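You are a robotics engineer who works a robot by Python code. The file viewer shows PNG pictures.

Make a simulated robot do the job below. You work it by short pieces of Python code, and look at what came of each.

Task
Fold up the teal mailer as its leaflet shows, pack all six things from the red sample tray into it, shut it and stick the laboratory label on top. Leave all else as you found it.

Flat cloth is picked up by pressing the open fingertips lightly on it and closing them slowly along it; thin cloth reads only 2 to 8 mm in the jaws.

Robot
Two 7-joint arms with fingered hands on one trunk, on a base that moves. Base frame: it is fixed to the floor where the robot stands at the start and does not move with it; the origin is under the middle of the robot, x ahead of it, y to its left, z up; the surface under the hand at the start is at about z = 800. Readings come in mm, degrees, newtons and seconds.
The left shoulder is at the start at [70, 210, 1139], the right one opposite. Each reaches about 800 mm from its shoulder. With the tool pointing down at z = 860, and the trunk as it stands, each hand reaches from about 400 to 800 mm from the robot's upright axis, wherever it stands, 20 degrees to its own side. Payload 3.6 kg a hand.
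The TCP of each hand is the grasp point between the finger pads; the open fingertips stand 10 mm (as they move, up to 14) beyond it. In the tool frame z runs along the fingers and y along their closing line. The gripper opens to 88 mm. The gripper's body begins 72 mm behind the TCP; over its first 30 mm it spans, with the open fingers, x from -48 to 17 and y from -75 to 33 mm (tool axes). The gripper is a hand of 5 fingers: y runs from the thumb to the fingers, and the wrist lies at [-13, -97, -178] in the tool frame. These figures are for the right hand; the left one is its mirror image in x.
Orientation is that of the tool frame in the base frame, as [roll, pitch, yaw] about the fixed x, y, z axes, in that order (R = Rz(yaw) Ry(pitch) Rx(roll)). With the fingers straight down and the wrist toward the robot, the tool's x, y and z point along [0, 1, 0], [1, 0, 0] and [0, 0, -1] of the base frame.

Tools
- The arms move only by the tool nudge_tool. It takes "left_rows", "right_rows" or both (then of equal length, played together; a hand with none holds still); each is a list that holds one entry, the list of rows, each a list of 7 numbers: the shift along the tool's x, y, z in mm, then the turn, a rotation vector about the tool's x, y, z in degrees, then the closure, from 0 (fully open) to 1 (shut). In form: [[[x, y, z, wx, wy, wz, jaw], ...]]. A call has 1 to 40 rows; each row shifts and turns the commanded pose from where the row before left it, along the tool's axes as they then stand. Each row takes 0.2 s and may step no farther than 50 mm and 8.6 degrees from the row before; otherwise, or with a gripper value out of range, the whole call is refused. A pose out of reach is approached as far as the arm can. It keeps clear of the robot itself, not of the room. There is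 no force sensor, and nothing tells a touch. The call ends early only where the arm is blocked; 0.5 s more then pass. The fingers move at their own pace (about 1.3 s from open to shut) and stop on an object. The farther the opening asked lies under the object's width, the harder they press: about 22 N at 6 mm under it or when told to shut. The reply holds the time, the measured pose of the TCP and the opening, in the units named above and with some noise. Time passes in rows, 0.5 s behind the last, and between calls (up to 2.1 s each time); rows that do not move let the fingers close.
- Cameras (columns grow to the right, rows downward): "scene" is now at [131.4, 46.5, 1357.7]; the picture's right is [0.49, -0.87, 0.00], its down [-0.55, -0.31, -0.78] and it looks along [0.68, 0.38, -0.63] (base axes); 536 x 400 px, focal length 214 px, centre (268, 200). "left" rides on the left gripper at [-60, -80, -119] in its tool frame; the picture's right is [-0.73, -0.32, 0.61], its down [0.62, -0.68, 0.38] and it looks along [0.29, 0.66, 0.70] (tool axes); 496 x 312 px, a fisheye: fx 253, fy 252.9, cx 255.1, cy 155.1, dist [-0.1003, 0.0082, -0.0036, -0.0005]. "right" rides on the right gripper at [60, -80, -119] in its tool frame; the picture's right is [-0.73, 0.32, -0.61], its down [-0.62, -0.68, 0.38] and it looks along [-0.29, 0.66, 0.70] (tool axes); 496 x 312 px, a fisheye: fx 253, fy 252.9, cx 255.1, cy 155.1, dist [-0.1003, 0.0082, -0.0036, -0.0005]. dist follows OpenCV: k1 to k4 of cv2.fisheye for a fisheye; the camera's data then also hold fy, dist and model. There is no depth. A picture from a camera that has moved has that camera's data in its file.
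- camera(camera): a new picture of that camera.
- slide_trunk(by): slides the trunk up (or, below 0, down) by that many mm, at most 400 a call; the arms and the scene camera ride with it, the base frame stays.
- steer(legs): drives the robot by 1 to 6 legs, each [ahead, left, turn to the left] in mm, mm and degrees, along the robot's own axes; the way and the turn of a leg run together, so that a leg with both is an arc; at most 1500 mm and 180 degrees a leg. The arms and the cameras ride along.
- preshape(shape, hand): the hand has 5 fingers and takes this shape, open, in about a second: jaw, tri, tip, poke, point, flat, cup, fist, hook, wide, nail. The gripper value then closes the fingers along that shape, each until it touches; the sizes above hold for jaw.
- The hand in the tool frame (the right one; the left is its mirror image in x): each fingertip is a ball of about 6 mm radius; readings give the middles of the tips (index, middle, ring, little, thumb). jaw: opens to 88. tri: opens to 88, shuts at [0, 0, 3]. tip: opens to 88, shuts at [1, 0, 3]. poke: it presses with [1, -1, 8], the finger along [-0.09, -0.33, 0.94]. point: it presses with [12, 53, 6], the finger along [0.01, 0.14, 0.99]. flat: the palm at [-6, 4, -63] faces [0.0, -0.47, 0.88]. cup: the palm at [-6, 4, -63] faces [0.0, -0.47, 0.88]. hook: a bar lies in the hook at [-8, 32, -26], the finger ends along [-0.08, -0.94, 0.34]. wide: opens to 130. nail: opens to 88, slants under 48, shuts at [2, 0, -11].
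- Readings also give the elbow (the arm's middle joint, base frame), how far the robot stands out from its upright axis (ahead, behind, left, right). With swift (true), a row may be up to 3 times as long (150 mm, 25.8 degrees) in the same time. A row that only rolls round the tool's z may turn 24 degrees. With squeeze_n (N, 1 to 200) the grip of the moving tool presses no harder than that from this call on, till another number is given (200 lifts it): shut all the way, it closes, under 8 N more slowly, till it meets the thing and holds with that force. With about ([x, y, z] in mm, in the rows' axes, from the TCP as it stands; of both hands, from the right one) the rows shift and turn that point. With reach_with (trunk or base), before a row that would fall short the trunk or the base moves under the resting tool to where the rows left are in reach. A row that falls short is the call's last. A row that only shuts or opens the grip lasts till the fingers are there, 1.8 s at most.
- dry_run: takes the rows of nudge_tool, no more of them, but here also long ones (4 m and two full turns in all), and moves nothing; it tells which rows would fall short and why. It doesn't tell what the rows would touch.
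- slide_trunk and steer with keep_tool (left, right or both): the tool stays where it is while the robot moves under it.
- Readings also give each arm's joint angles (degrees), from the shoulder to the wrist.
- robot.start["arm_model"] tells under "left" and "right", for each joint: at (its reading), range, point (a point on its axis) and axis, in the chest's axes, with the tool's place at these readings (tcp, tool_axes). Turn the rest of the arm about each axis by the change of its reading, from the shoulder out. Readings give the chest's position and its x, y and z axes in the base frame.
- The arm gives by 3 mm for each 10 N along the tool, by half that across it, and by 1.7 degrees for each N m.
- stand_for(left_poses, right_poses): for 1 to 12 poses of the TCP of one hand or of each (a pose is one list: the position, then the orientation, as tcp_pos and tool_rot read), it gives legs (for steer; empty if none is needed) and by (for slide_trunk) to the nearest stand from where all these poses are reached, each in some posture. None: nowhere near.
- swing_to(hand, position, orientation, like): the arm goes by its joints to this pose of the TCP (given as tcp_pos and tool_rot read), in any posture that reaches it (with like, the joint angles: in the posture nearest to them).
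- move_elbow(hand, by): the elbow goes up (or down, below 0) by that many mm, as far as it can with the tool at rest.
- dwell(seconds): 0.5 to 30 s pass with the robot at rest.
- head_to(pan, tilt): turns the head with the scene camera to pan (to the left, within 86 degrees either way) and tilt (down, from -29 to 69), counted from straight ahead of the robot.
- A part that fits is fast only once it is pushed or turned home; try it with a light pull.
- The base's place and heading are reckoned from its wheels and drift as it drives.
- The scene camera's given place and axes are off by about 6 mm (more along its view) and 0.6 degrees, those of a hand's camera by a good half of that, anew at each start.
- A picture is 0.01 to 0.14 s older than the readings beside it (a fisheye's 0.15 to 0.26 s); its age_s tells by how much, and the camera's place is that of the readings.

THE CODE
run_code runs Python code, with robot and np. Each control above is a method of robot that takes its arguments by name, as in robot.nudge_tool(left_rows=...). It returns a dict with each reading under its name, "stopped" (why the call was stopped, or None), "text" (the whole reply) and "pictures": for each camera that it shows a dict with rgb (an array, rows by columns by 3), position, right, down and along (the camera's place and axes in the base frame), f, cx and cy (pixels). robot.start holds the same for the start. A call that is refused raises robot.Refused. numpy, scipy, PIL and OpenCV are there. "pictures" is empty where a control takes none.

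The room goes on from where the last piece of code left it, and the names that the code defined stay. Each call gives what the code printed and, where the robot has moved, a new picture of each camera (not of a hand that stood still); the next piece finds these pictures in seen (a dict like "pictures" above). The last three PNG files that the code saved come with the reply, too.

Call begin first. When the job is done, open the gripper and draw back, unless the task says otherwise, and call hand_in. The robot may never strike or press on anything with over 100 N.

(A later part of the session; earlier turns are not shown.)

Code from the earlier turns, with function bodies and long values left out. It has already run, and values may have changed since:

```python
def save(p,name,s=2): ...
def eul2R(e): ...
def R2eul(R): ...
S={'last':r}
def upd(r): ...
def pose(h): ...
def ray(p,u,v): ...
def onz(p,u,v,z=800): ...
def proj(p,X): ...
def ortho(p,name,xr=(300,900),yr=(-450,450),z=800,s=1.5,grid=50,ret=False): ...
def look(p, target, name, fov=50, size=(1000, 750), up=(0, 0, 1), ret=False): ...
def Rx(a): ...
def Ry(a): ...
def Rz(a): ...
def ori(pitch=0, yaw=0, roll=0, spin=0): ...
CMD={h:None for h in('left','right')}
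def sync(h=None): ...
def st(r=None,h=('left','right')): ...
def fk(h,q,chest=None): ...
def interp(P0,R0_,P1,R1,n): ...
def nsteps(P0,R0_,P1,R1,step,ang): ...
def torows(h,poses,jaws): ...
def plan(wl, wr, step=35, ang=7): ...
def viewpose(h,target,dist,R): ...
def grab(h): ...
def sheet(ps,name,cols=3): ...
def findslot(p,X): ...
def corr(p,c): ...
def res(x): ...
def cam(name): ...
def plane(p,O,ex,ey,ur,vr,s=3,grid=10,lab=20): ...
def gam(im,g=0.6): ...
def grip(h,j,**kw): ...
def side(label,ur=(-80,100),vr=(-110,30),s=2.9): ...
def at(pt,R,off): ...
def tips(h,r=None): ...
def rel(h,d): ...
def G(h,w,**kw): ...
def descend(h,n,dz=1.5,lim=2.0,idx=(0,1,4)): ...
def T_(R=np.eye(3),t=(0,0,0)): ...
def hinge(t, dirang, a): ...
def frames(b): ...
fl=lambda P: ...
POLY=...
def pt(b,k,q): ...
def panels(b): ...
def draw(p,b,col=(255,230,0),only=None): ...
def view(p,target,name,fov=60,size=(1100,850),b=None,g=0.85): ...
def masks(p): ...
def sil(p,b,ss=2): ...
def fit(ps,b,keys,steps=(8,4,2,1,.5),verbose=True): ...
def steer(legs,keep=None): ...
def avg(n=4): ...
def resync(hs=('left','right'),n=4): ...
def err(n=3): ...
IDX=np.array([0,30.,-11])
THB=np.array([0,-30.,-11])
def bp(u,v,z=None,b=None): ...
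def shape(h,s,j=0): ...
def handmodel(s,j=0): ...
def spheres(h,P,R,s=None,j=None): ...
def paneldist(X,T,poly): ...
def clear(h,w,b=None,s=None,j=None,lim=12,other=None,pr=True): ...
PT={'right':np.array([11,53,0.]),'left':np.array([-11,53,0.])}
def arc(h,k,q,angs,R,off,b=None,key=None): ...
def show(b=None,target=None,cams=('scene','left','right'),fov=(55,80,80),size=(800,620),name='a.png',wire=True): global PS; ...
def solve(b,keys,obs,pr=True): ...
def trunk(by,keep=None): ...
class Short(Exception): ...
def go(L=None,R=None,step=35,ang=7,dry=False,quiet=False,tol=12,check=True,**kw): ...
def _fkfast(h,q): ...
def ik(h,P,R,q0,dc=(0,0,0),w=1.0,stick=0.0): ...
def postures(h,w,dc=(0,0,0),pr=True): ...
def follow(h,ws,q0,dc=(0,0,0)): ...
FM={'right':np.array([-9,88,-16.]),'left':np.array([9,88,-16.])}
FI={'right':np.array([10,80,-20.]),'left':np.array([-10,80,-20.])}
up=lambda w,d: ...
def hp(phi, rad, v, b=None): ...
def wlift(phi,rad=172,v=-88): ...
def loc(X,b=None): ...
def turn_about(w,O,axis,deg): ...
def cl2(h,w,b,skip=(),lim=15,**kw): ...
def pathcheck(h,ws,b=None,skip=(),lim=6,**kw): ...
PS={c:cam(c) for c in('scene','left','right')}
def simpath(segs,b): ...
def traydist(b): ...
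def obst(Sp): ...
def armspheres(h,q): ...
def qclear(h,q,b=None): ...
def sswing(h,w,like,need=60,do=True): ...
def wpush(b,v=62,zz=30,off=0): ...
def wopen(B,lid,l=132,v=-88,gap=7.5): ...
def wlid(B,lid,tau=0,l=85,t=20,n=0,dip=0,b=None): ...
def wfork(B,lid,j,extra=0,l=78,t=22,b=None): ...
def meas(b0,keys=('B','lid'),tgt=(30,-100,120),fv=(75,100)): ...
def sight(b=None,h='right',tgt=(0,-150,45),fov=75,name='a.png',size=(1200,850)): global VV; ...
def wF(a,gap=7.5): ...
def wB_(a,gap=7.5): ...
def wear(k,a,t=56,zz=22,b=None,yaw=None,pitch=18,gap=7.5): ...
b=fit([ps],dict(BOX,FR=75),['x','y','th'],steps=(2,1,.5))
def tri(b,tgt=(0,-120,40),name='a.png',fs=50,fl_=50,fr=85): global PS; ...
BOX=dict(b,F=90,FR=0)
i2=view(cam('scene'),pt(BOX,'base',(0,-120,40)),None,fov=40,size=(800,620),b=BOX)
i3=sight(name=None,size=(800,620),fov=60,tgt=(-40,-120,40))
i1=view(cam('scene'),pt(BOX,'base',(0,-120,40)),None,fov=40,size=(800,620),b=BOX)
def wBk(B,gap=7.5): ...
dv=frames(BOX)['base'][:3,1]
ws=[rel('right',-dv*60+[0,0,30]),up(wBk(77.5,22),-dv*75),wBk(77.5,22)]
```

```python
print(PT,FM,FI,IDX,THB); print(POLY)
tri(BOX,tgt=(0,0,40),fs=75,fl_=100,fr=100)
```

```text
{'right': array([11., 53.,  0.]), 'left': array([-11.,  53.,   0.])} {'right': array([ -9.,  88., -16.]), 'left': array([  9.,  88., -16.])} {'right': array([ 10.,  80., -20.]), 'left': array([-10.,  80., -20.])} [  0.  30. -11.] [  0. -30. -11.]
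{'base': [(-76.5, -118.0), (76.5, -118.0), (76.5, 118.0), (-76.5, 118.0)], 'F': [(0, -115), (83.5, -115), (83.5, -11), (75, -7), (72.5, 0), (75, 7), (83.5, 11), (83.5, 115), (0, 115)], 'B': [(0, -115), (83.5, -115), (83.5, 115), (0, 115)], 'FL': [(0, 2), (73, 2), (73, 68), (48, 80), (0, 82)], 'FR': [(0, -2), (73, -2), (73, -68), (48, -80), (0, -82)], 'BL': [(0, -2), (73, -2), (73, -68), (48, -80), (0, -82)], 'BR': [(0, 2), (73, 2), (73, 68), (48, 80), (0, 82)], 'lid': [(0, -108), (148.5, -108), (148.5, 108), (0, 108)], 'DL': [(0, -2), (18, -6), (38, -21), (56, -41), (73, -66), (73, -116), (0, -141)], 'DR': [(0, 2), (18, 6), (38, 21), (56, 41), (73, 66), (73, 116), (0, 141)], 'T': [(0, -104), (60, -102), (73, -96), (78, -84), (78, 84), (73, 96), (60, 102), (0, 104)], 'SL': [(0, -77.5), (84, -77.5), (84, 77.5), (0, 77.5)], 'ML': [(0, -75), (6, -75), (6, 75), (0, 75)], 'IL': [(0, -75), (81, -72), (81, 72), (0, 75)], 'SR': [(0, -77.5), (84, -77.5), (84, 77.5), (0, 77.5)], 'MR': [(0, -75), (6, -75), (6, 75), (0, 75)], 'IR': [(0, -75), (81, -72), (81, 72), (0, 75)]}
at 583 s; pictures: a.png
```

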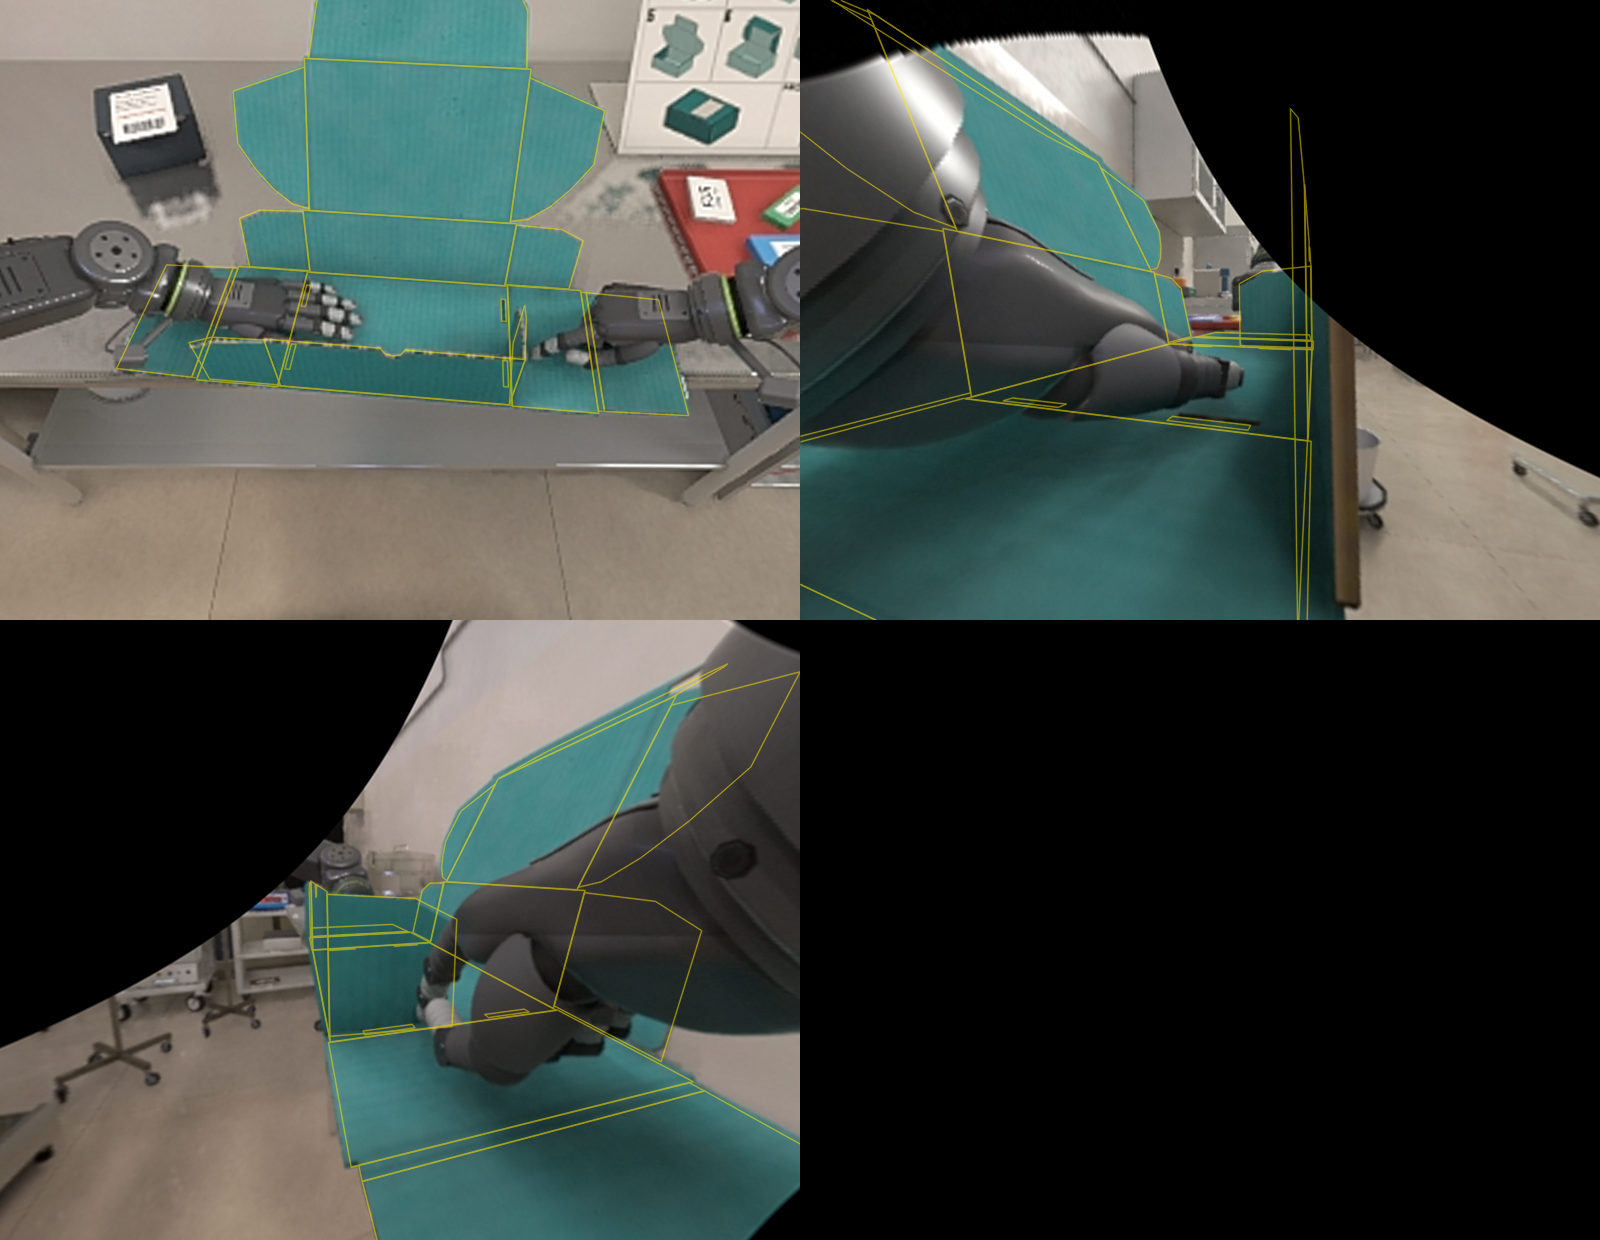

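```python
ws=[rel('right',-dv*60+[0,0,30]),up(wBk(77.5,22),-dv*75),wBk(77.5,22)]
pathcheck('right',ws)
G('right',ws,step=25,ang=6)
tri(BOX,tgt=(60,-120,50),fs=55,fl_=60,fr=85)
```

```text
right path 21 steps; worst []
right [532.5, -193.4, 838.2] [165.9, 0.0, -175.6] gap 0.1 err [-2.3  1.4 -1.8] [0.1 0.  0.1] q [80.7, 45.3, -88.4, 67.5, 137.2, -71.6, -84.4] elb [277.0, -409.4, 1026.3]
at 586 s; pictures: scene, right, a.png
```

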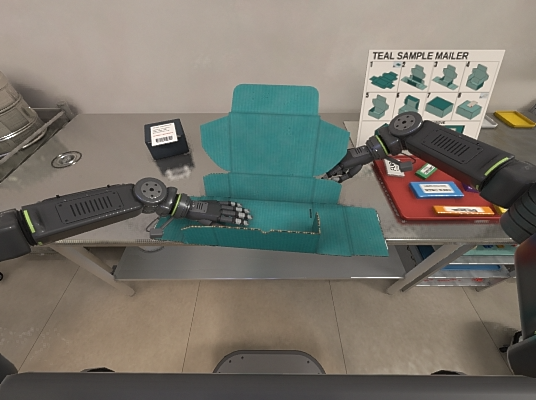

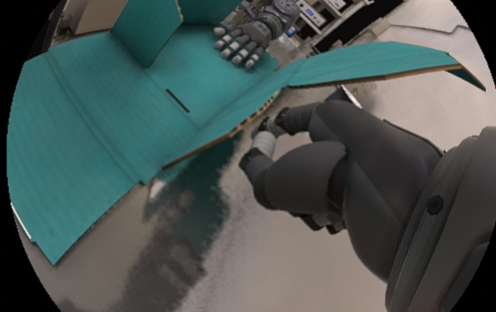

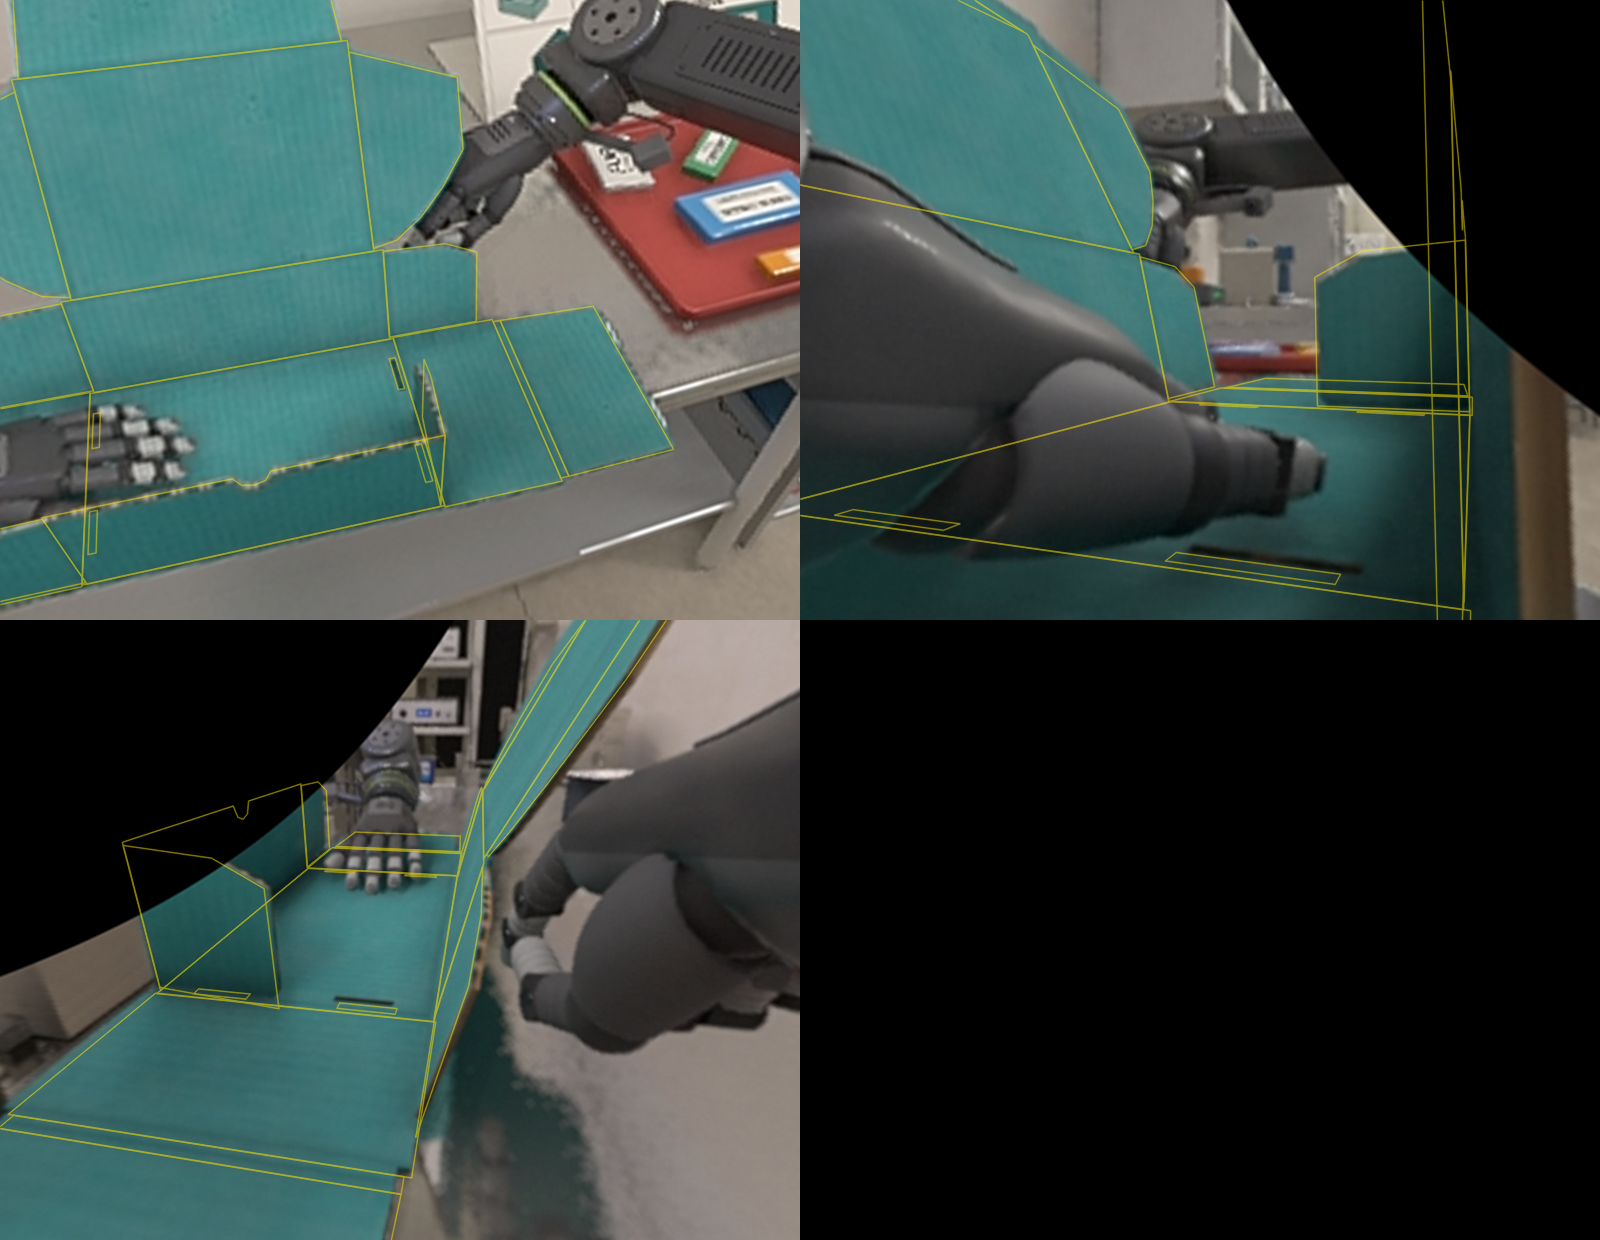

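```python
ws=[wBk(B) for B in (77.5,81,85,88.5)]
for B,w in zip((77.5,81,85,88.5),ws): print(cl2('right',w,dict(BOX,B=B),lim=8))
G('right',ws,step=6,ang=3)
b=fit([cam('scene')],dict(BOX,B=86),['x','y','th','B','lid'])
print(b)
tri(b if isinstance(b,dict) else BOX,tgt=(60,-120,50),fs=55,fl_=60,fr=85)
```

```text
[(-2.9, 'BR', 'th'), (-2.8, 'BR', 'f0'), (4.2, 'DR', 'palm'), (7.3, 'DR', 'f0')]
[(-2.0, 'BR', 'th'), (-1.3, 'BR', 'f0'), (5.1, 'DR', 'palm'), (7.5, 'DR', 'f0')]
[(-0.8, 'BR', 'th'), (-0.4, 'BR', 'f0'), (7.0, 'DR', 'palm')]
[(0.1, 'BR', 'th'), (0.2, 'BR', 'f0')]
right [509.9, -191.9, 843.5] [165.8, 0.0, -175.6] gap 80.9 err [ 0.1  0.8 -2.5] [0.2 0.  0.1] q [80.7, 50.1, -88.1, 76.6, 136.1, -68.7, -81.0] elb [258.3, -428.4, 1029.3]
{'x': 419.5, 'y': 0.8, 'th': -4.7, 'B': 89.5, 'lid': -16.0} cost 2581
{'x': 419.5, 'y': 0.7999999999999998, 'th': -4.7, 'z': 801.0, 'pitch': 0.0, 'F': 91, 'B': 89.5, 'FL': 0.0, 'FR': 85, 'BL': 0.0, 'BR': 0.0, 'SL': 0.0, 'SR': 0.0, 'IL': 0.0, 'IR': 0.0, 'lid': -16.0, 'DL': 0.0, 'DR': 5.174521644134222, 'T': -33}
at 588 s; pictures: scene, right, left, a.png
```

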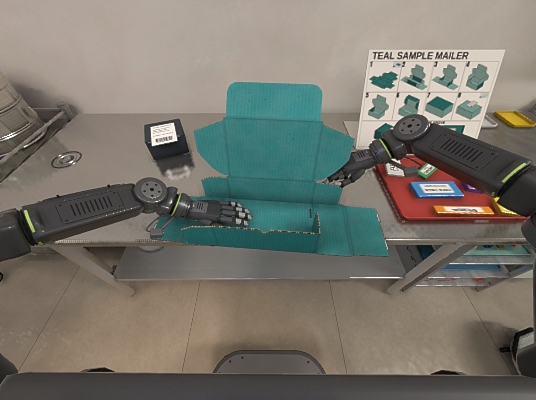

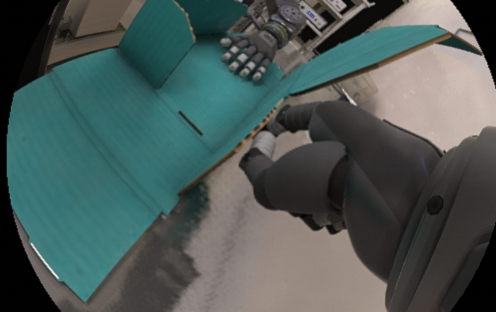

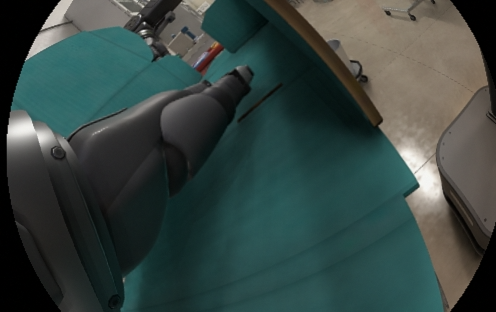

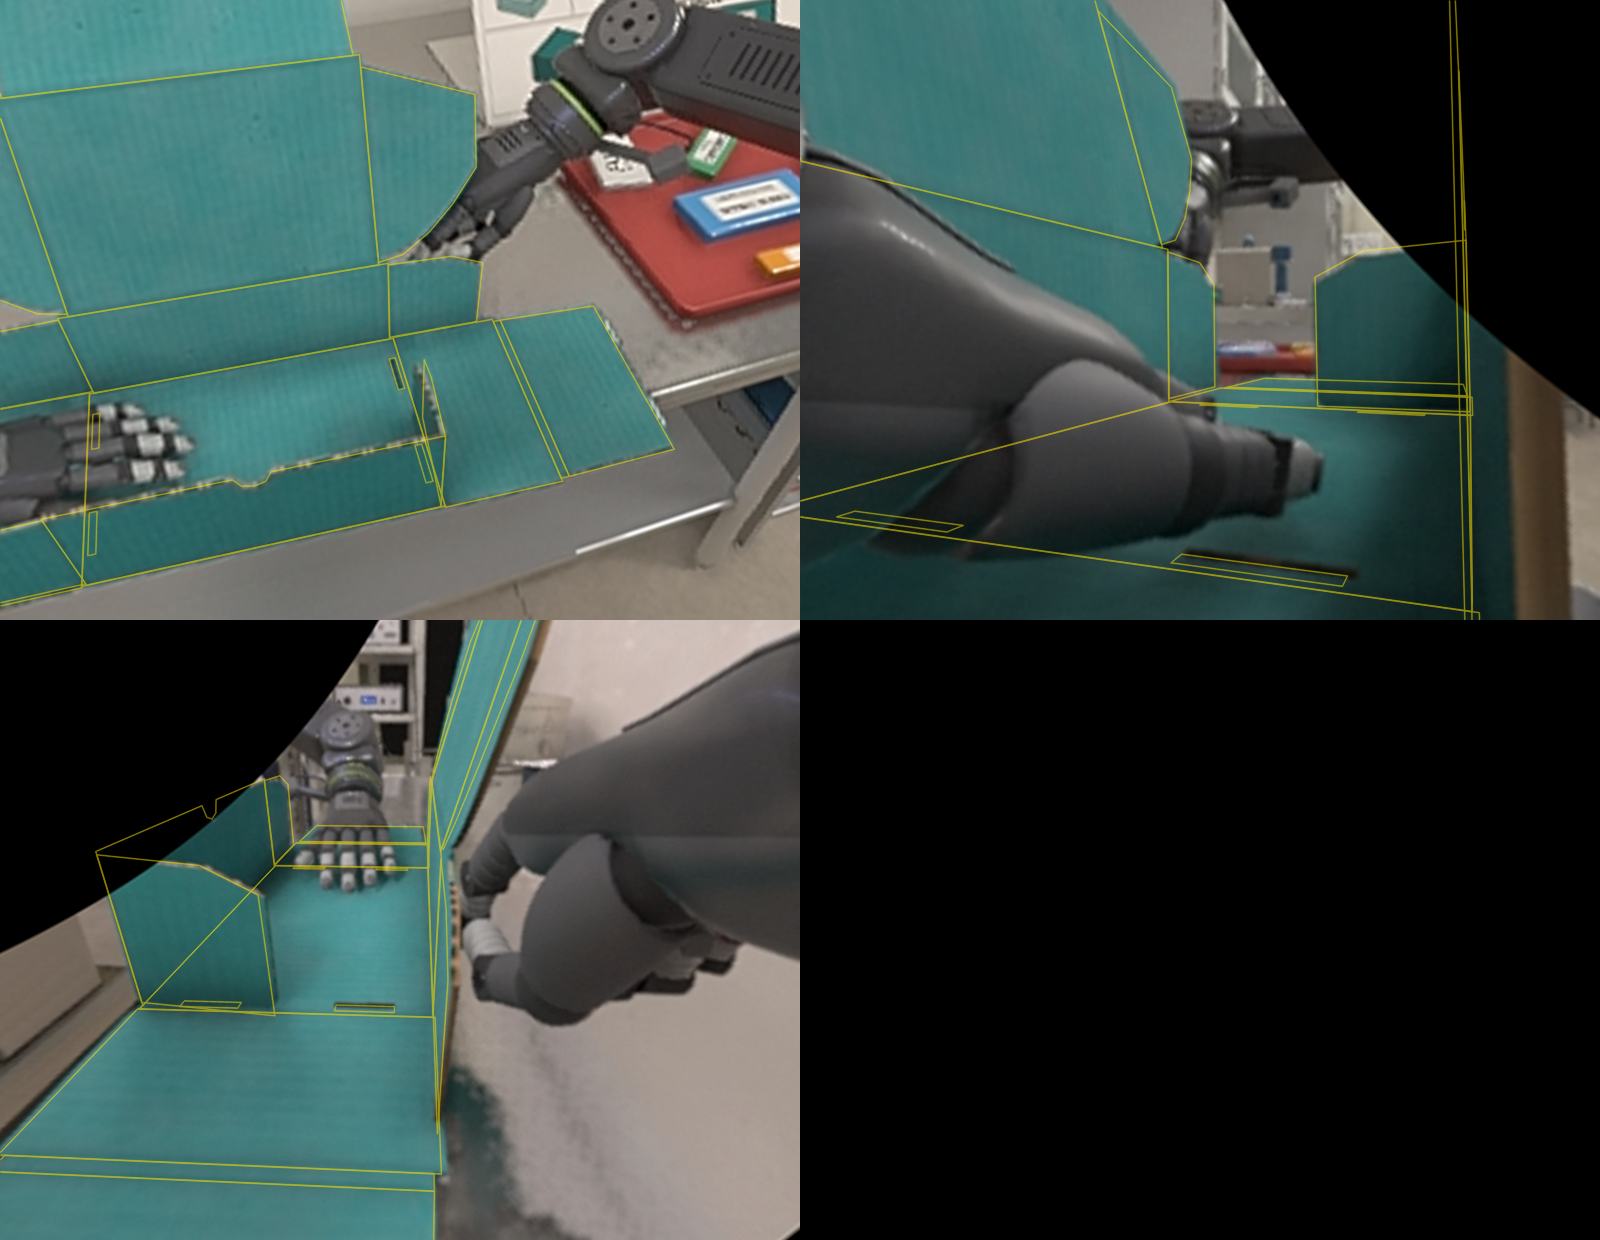

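```python
BOX.update(x=420,y=1.0,B=89,lid=-16)
angs=list(range(0,121,10))+[124]
ws0=[wBk(89,22),wear('BR',0,gap=20)]
wsE=[wear('BR',a) for a in angs]
pathcheck('right',ws0)
for a,w in zip(angs,wsE): print(a,w[0].round(),cl2('right',w,dict(BOX,BR=a),lim=10))
go(R=ws0+wsE,dry=True)
```

```text
right path 5 steps; worst []
0 [ 499. -227.  806.] [(0.1, 'BR', 'f0'), (7.8, 'BR', 'th')]
10 [ 488. -227.  807.] [(0.2, 'BR', 'f0'), (10.0, 'BR', 'th')]
20 [ 477. -225.  807.] [(0.2, 'BR', 'f0')]
30 [ 467. -221.  807.] [(0.2, 'BR', 'f0')]
40 [ 458. -216.  807.] [(0.2, 'BR', 'f0')]
50 [ 450. -210.  807.] [(0.2, 'BR', 'f0')]
60 [ 443. -202.  807.] [(0.2, 'BR', 'f0')]
70 [ 438. -193.  807.] [(0.2, 'BR', 'f0')]
80 [ 434. -184.  808.] [(0.2, 'BR', 'f0')]
90 [ 431. -174.  808.] [(0.2, 'BR', 'f0')]
100 [ 431. -165.  808.] [(0.2, 'BR', 'f0')]
110 [ 432. -155.  808.] [(0.2, 'BR', 'f0')]
120 [ 435. -146.  808.] [(0.2, 'BR', 'f0')]
124 [ 437. -142.  808.] [(0.2, 'BR', 'f0')]
17 rows: ['every row is in reach']
at 588 s; pictures: scene
```

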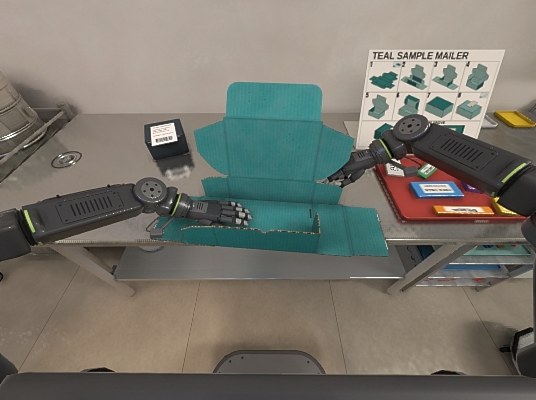

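```python
G('right',ws0,step=20)
G('right',wsE[:7],step=10,ang=4)
tri(dict(BOX,BR=60),tgt=(40,-120,40),fs=50,fl_=50,fr=85)
```

```text
right [510.7, -228.1, 803.2] [162.0, -0.1, 177.2] gap 80.9 err [-0.5  0.1 -3.1] [ 0.   0.1 -0.1] q [72.7, 54.0, -85.0, 74.0, 139.2, -64.9, -86.5] elb [235.6, -443.3, 1006.1]
right [442.4, -201.3, 807.0] [162.1, -0.1, 171.5] gap 80.9 err [-0.6  0.8 -0.4] [-0.1  0.1  0.2] q [71.4, 66.7, -87.8, 100.3, 134.3, -47.7, -75.0] elb [183.1, -482.1, 1018.5]
at 593 s; pictures: scene, right, left, a.png
```

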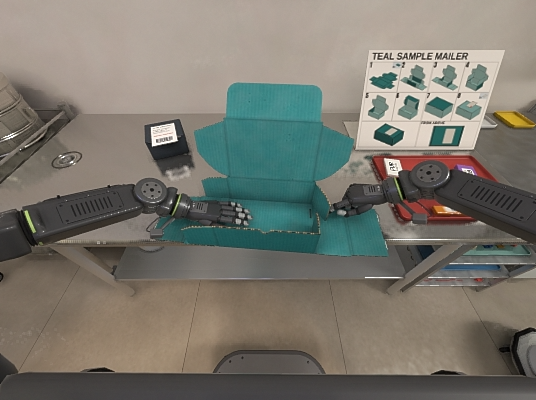

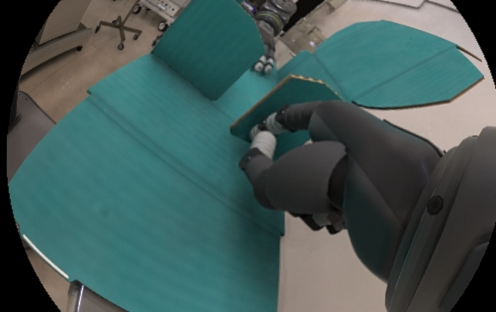

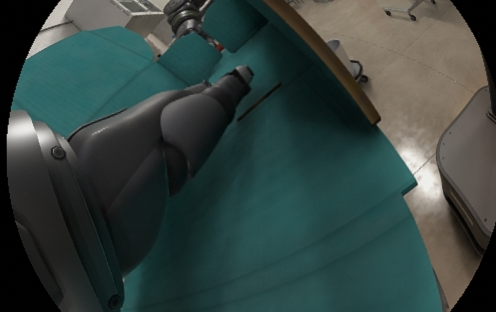

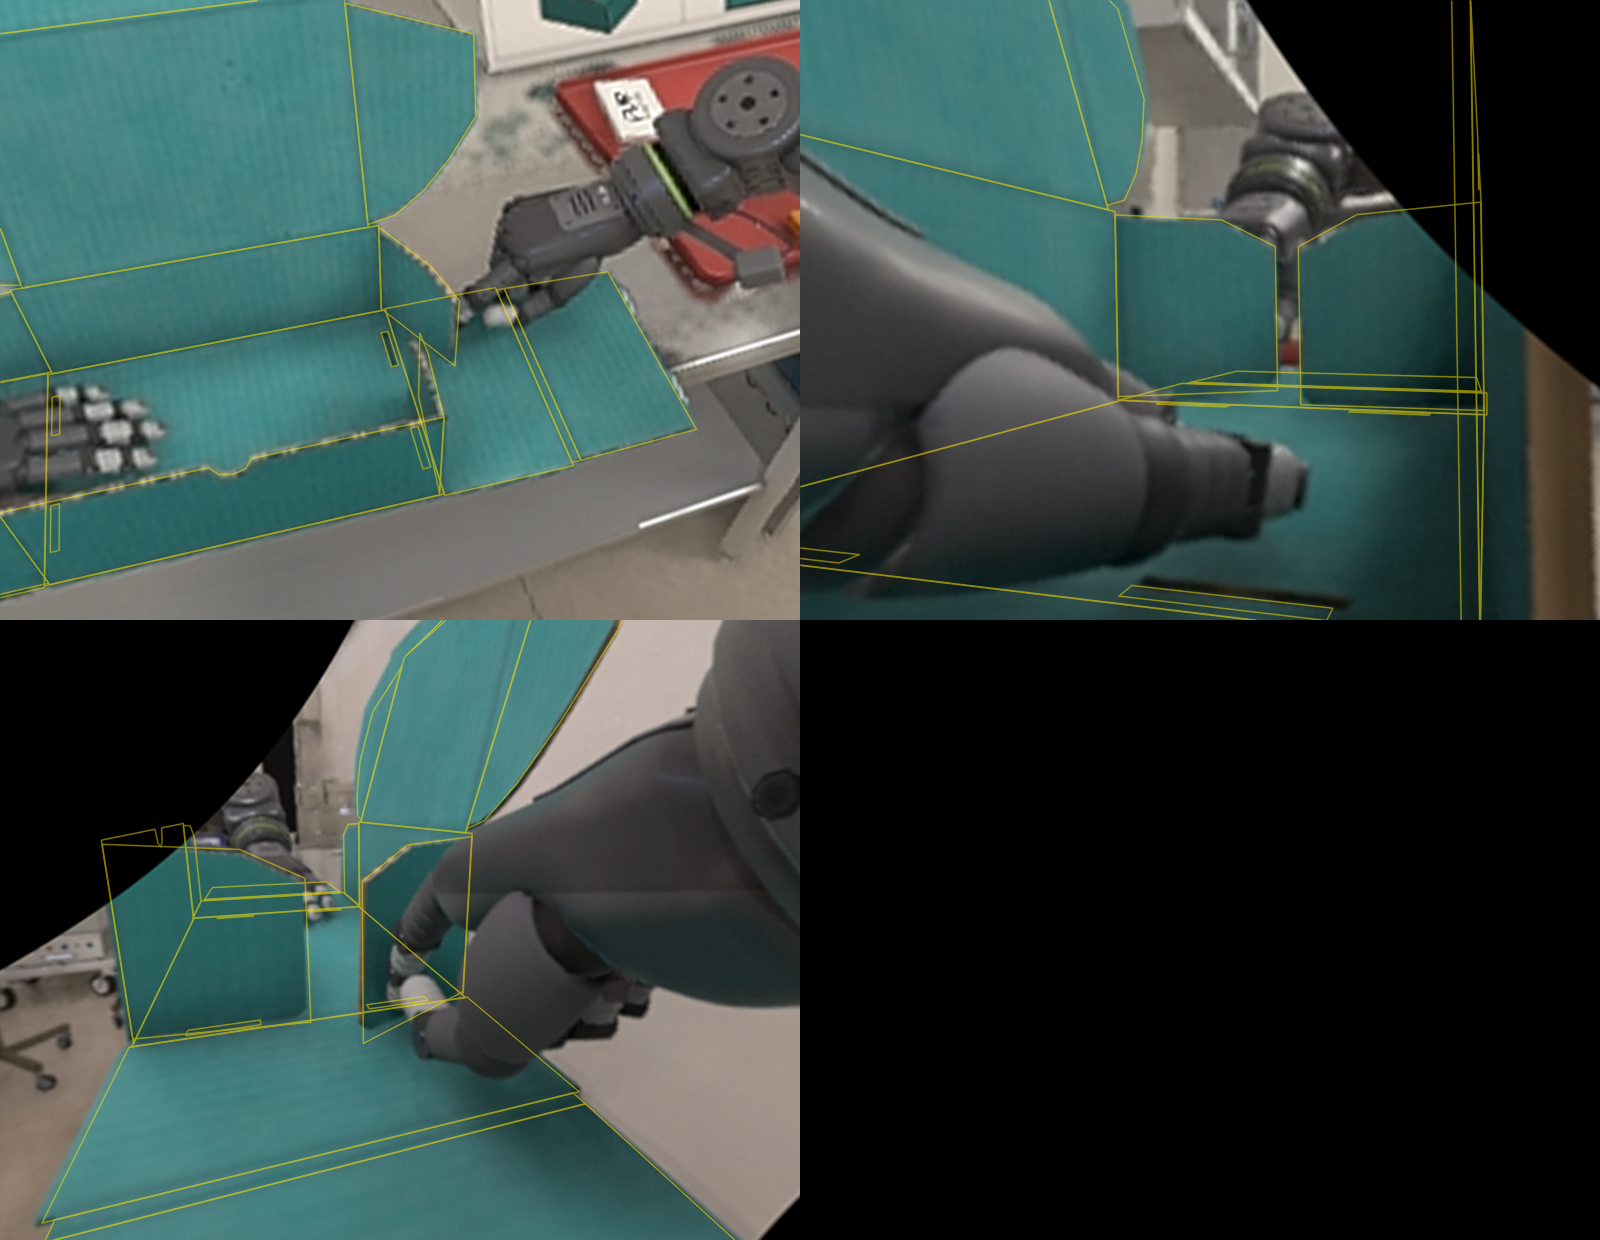

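```python
G('right',wsE[7:12]+[wear('BR',121)],step=8,ang=4)
p1=cam('scene')
G('right',[wear('BR',a) for a in (110,95,80,68)],step=10,ang=4)
tri(dict(BOX,BR=86),tgt=(20,-120,40),fs=35,fl_=40,fr=70)
view(p1,bp(20,-100,840),'b.png',fov=35,size=(800,620),b=dict(BOX,BR=121));
```

```text
right [432.2, -143.0, 807.6] [161.9, -0.4, 165.3] gap 80.9 err [-3.   1.9  0.1] [ 0.2  0.4 -0. ] q [76.8, 64.2, -95.2, 110.2, 123.5, -32.9, -56.6] elb [195.7, -474.1, 1020.4]
right [437.0, -193.6, 806.6] [161.5, -0.3, 170.6] gap 80.9 err [-1.5  1.7 -0.9] [0.5 0.2 0.1] q [72.0, 67.4, -88.6, 102.6, 133.8, -45.3, -73.2] elb [181.1, -484.8, 1018.3]
at 598 s; pictures: scene, right, left, a.png, b.png
```

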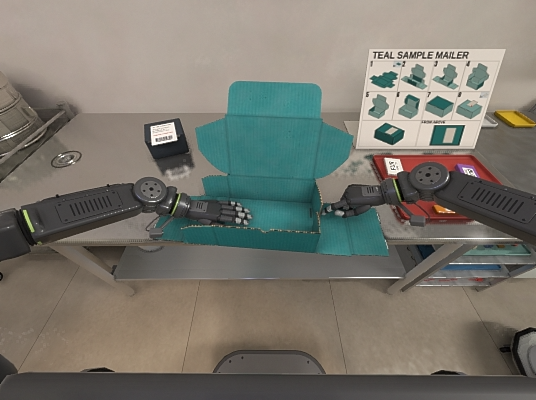

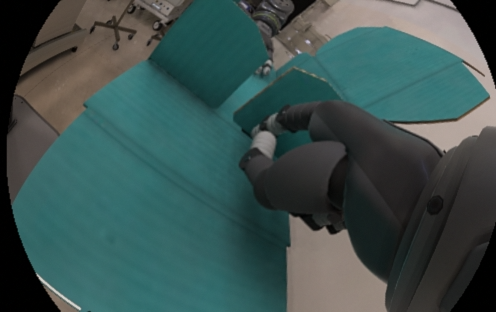

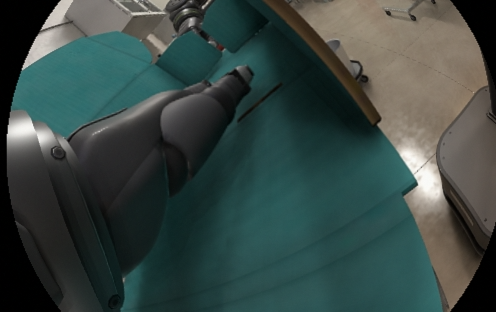

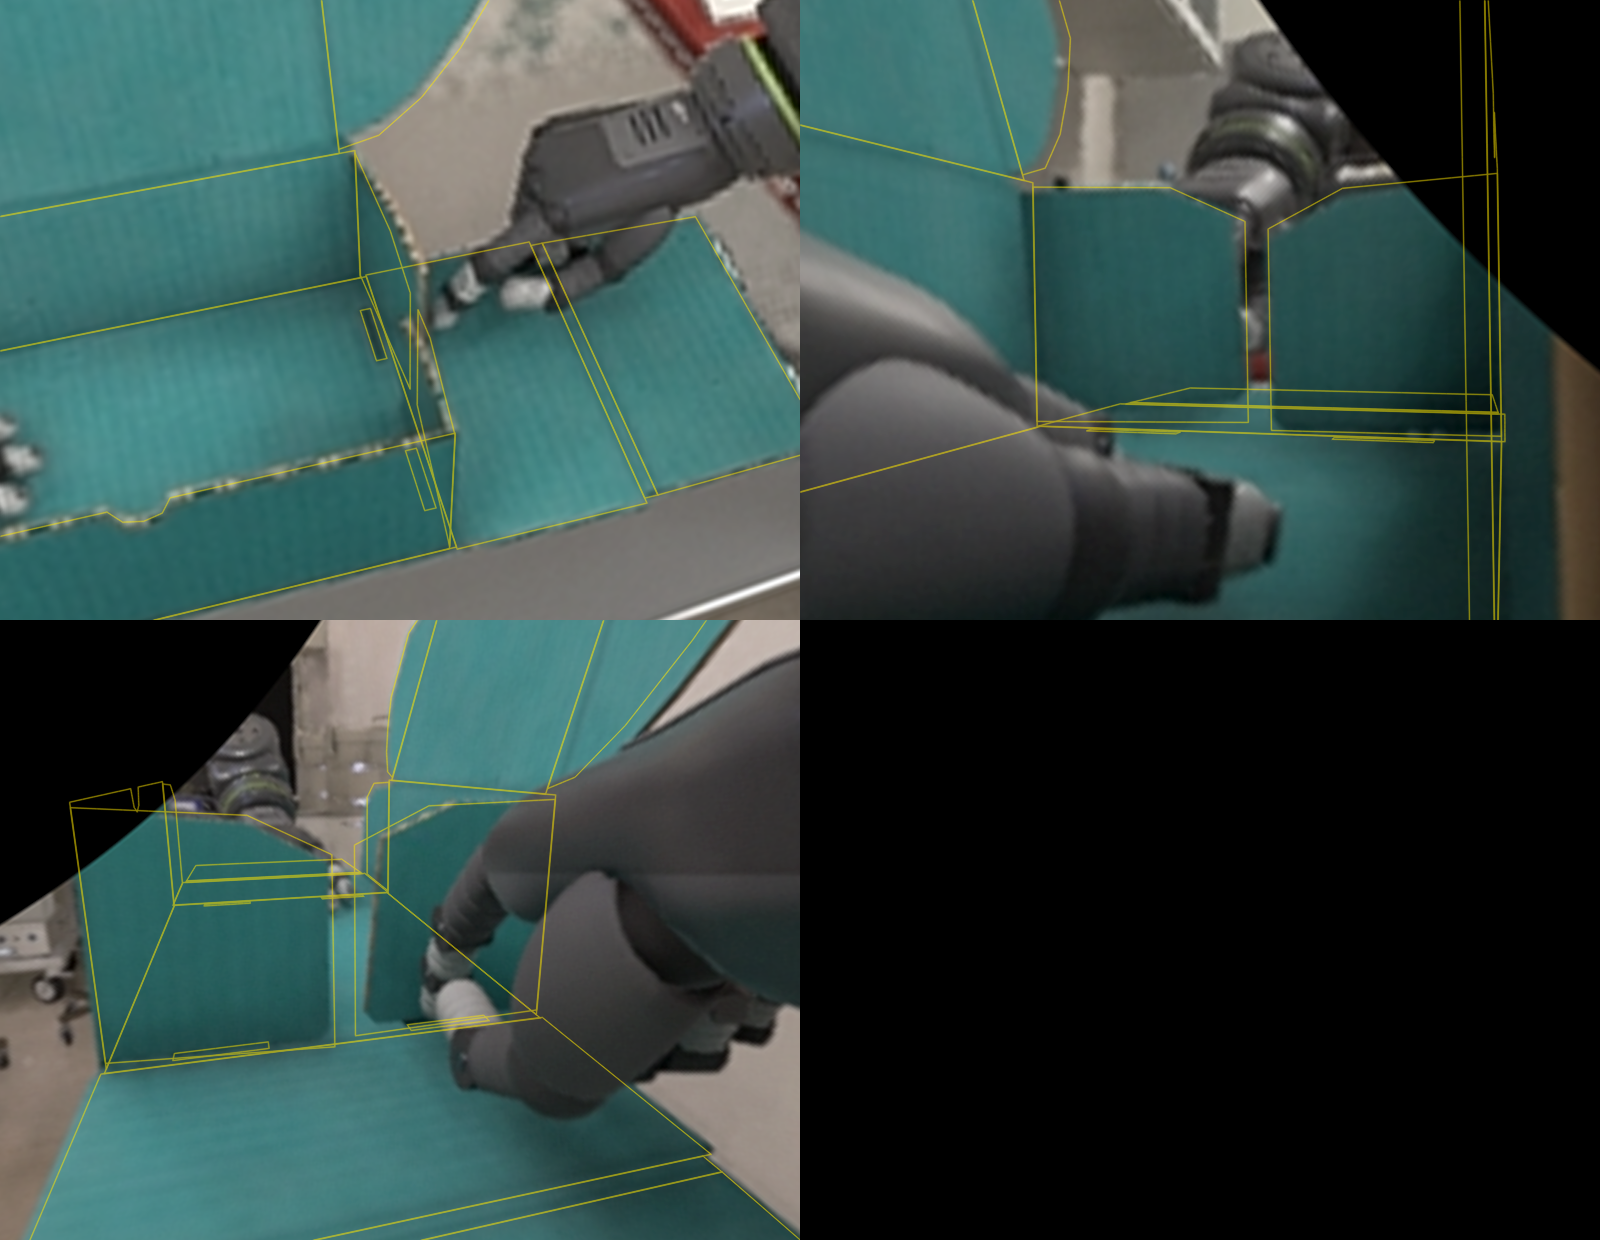

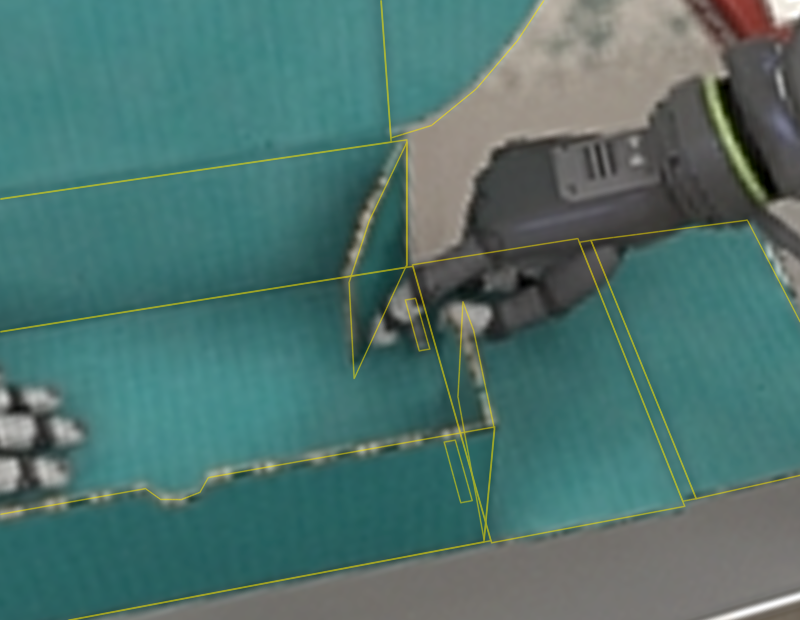

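```python
T=pt(BOX,'base',(20,-120,40))
vs=look(PS['scene'],T,None,fov=35,size=(800,620)); vr=look(PS['right'],T,None,fov=70,size=(800,620)); vl=look(PS['left'],T,None,fov=40,size=(800,620))
b=solve(dict(BOX,BR=76),['B','BR','FR'],[(vs,'BR',(73,68),(428,268)),(vr,'BR',(73,68),(382,836-620)),(vr,'BR',(48,80),(452,803-620)),(vr,'FR',(73,-68),(328,856-620)),(vs,'FR',(73,-68),(407,318)),(vl,'B',(83.5,-115),(1020-800,185))])
b2=fit([PS['scene']],b,['x','y','th','B','lid'])
tri(b,tgt=(20,-120,40),fs=35,fl_=40,fr=70)
```

```text
{'B': 85.6, 'BR': 77.7, 'FR': 88.8} res [ 2.7  2.8 -2.5 -1.1  1.1 -4.8  1.8 -4.  -0.9 -6.8 -1.  -1.7]
{'x': 420, 'y': 1.0, 'th': -4.7, 'B': 86.1, 'lid': -15.5} cost 3163
at 598 s; pictures: a.png
```

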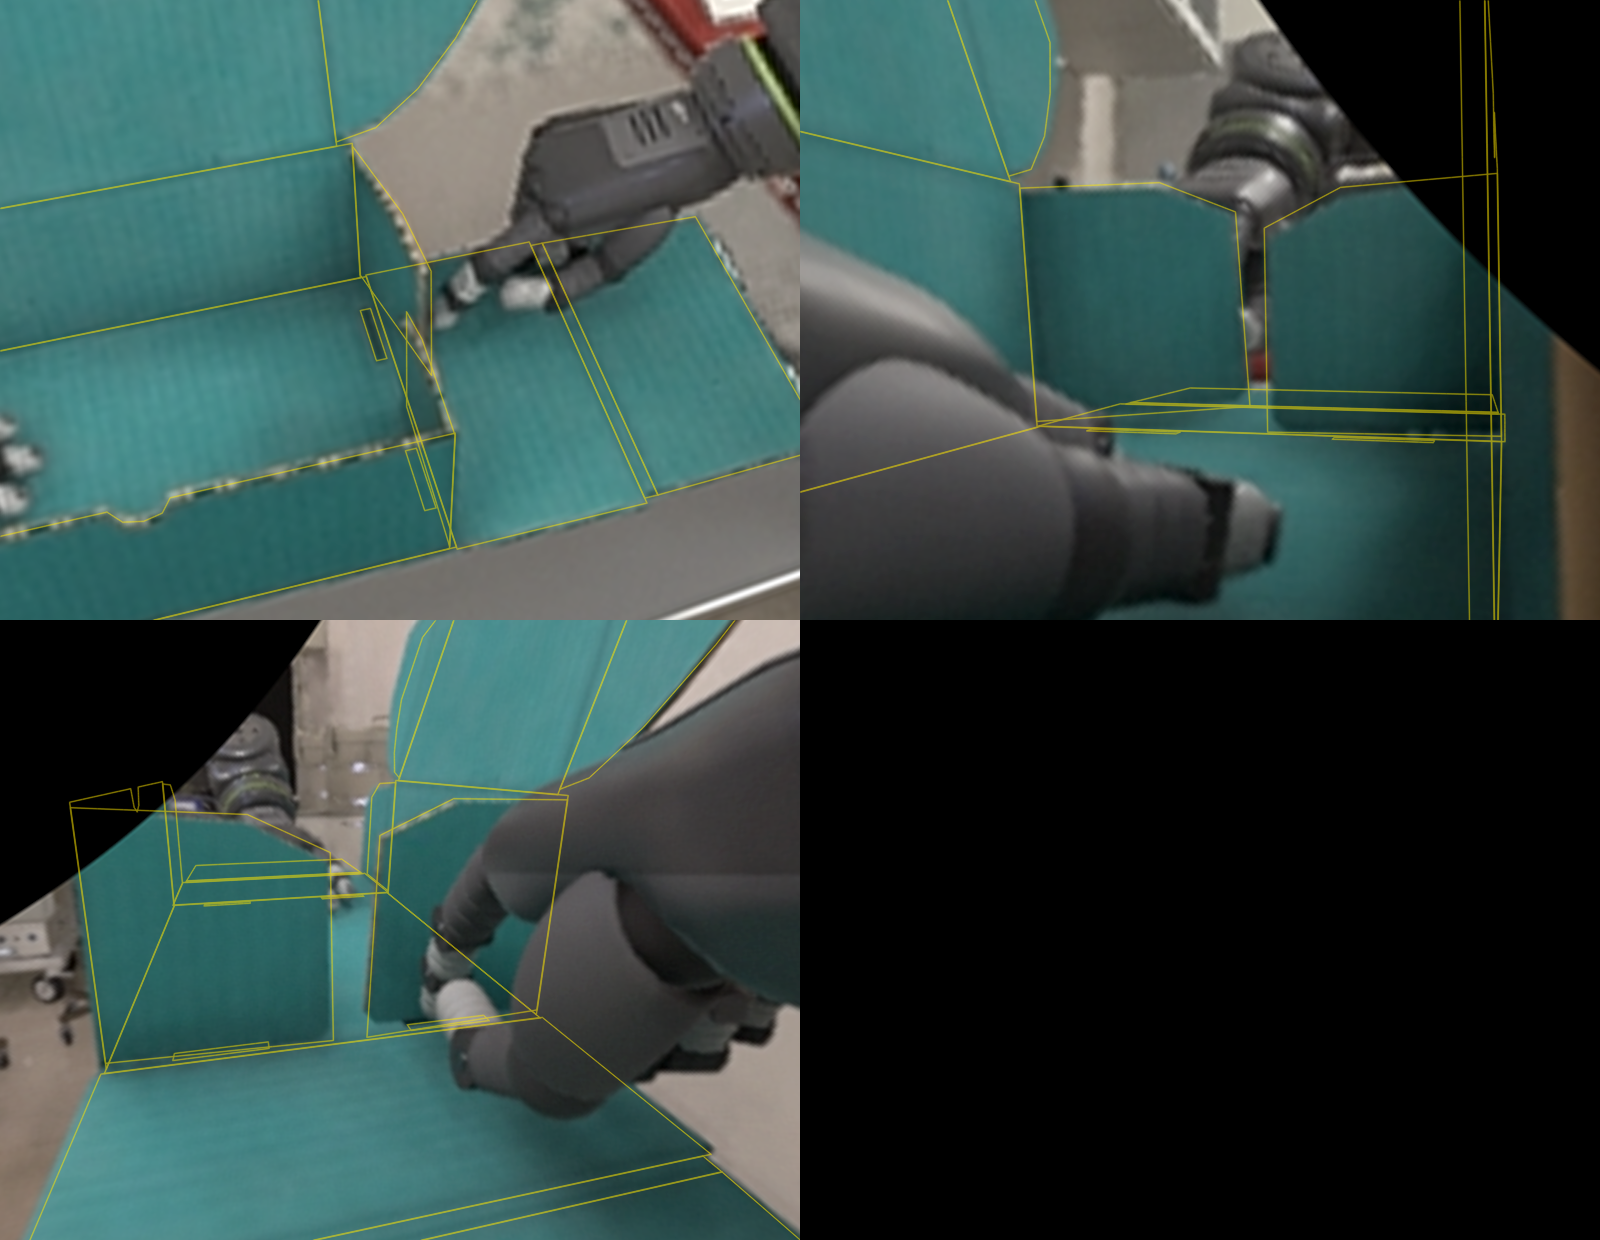

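```python
BOX.update(B=86,FR=88)
G('right',[wear('BR',a) for a in (80,95,110,120,127)],step=8,ang=4)
robot.dwell(seconds=1.0)
G('right',[wear('BR',a) for a in (115,100,85,70)],step=10,ang=4)
tri(dict(BOX,BR=86),tgt=(20,-120,40),fs=35,fl_=40,fr=70)
```

```text
right [438.1, -138.4, 809.4] [161.8, -0.5, 165.3] gap 0.0 err [-1.4  1.5 -0.6] [ 0.3  0.4 -0. ] q [78.3, 63.3, -96.2, 109.7, 124.2, -32.5, -56.4] elb [200.8, -476.1, 1021.1]
right [436.3, -190.1, 808.5] [161.5, -0.4, 170.1] gap 80.6 err [-2.5  3.5 -1.6] [ 0.6  0.3 -0.2] q [73.5, 67.6, -89.9, 103.4, 133.9, -44.7, -72.1] elb [181.9, -483.8, 1019.3]
at 604 s; pictures: scene, left, a.png
```

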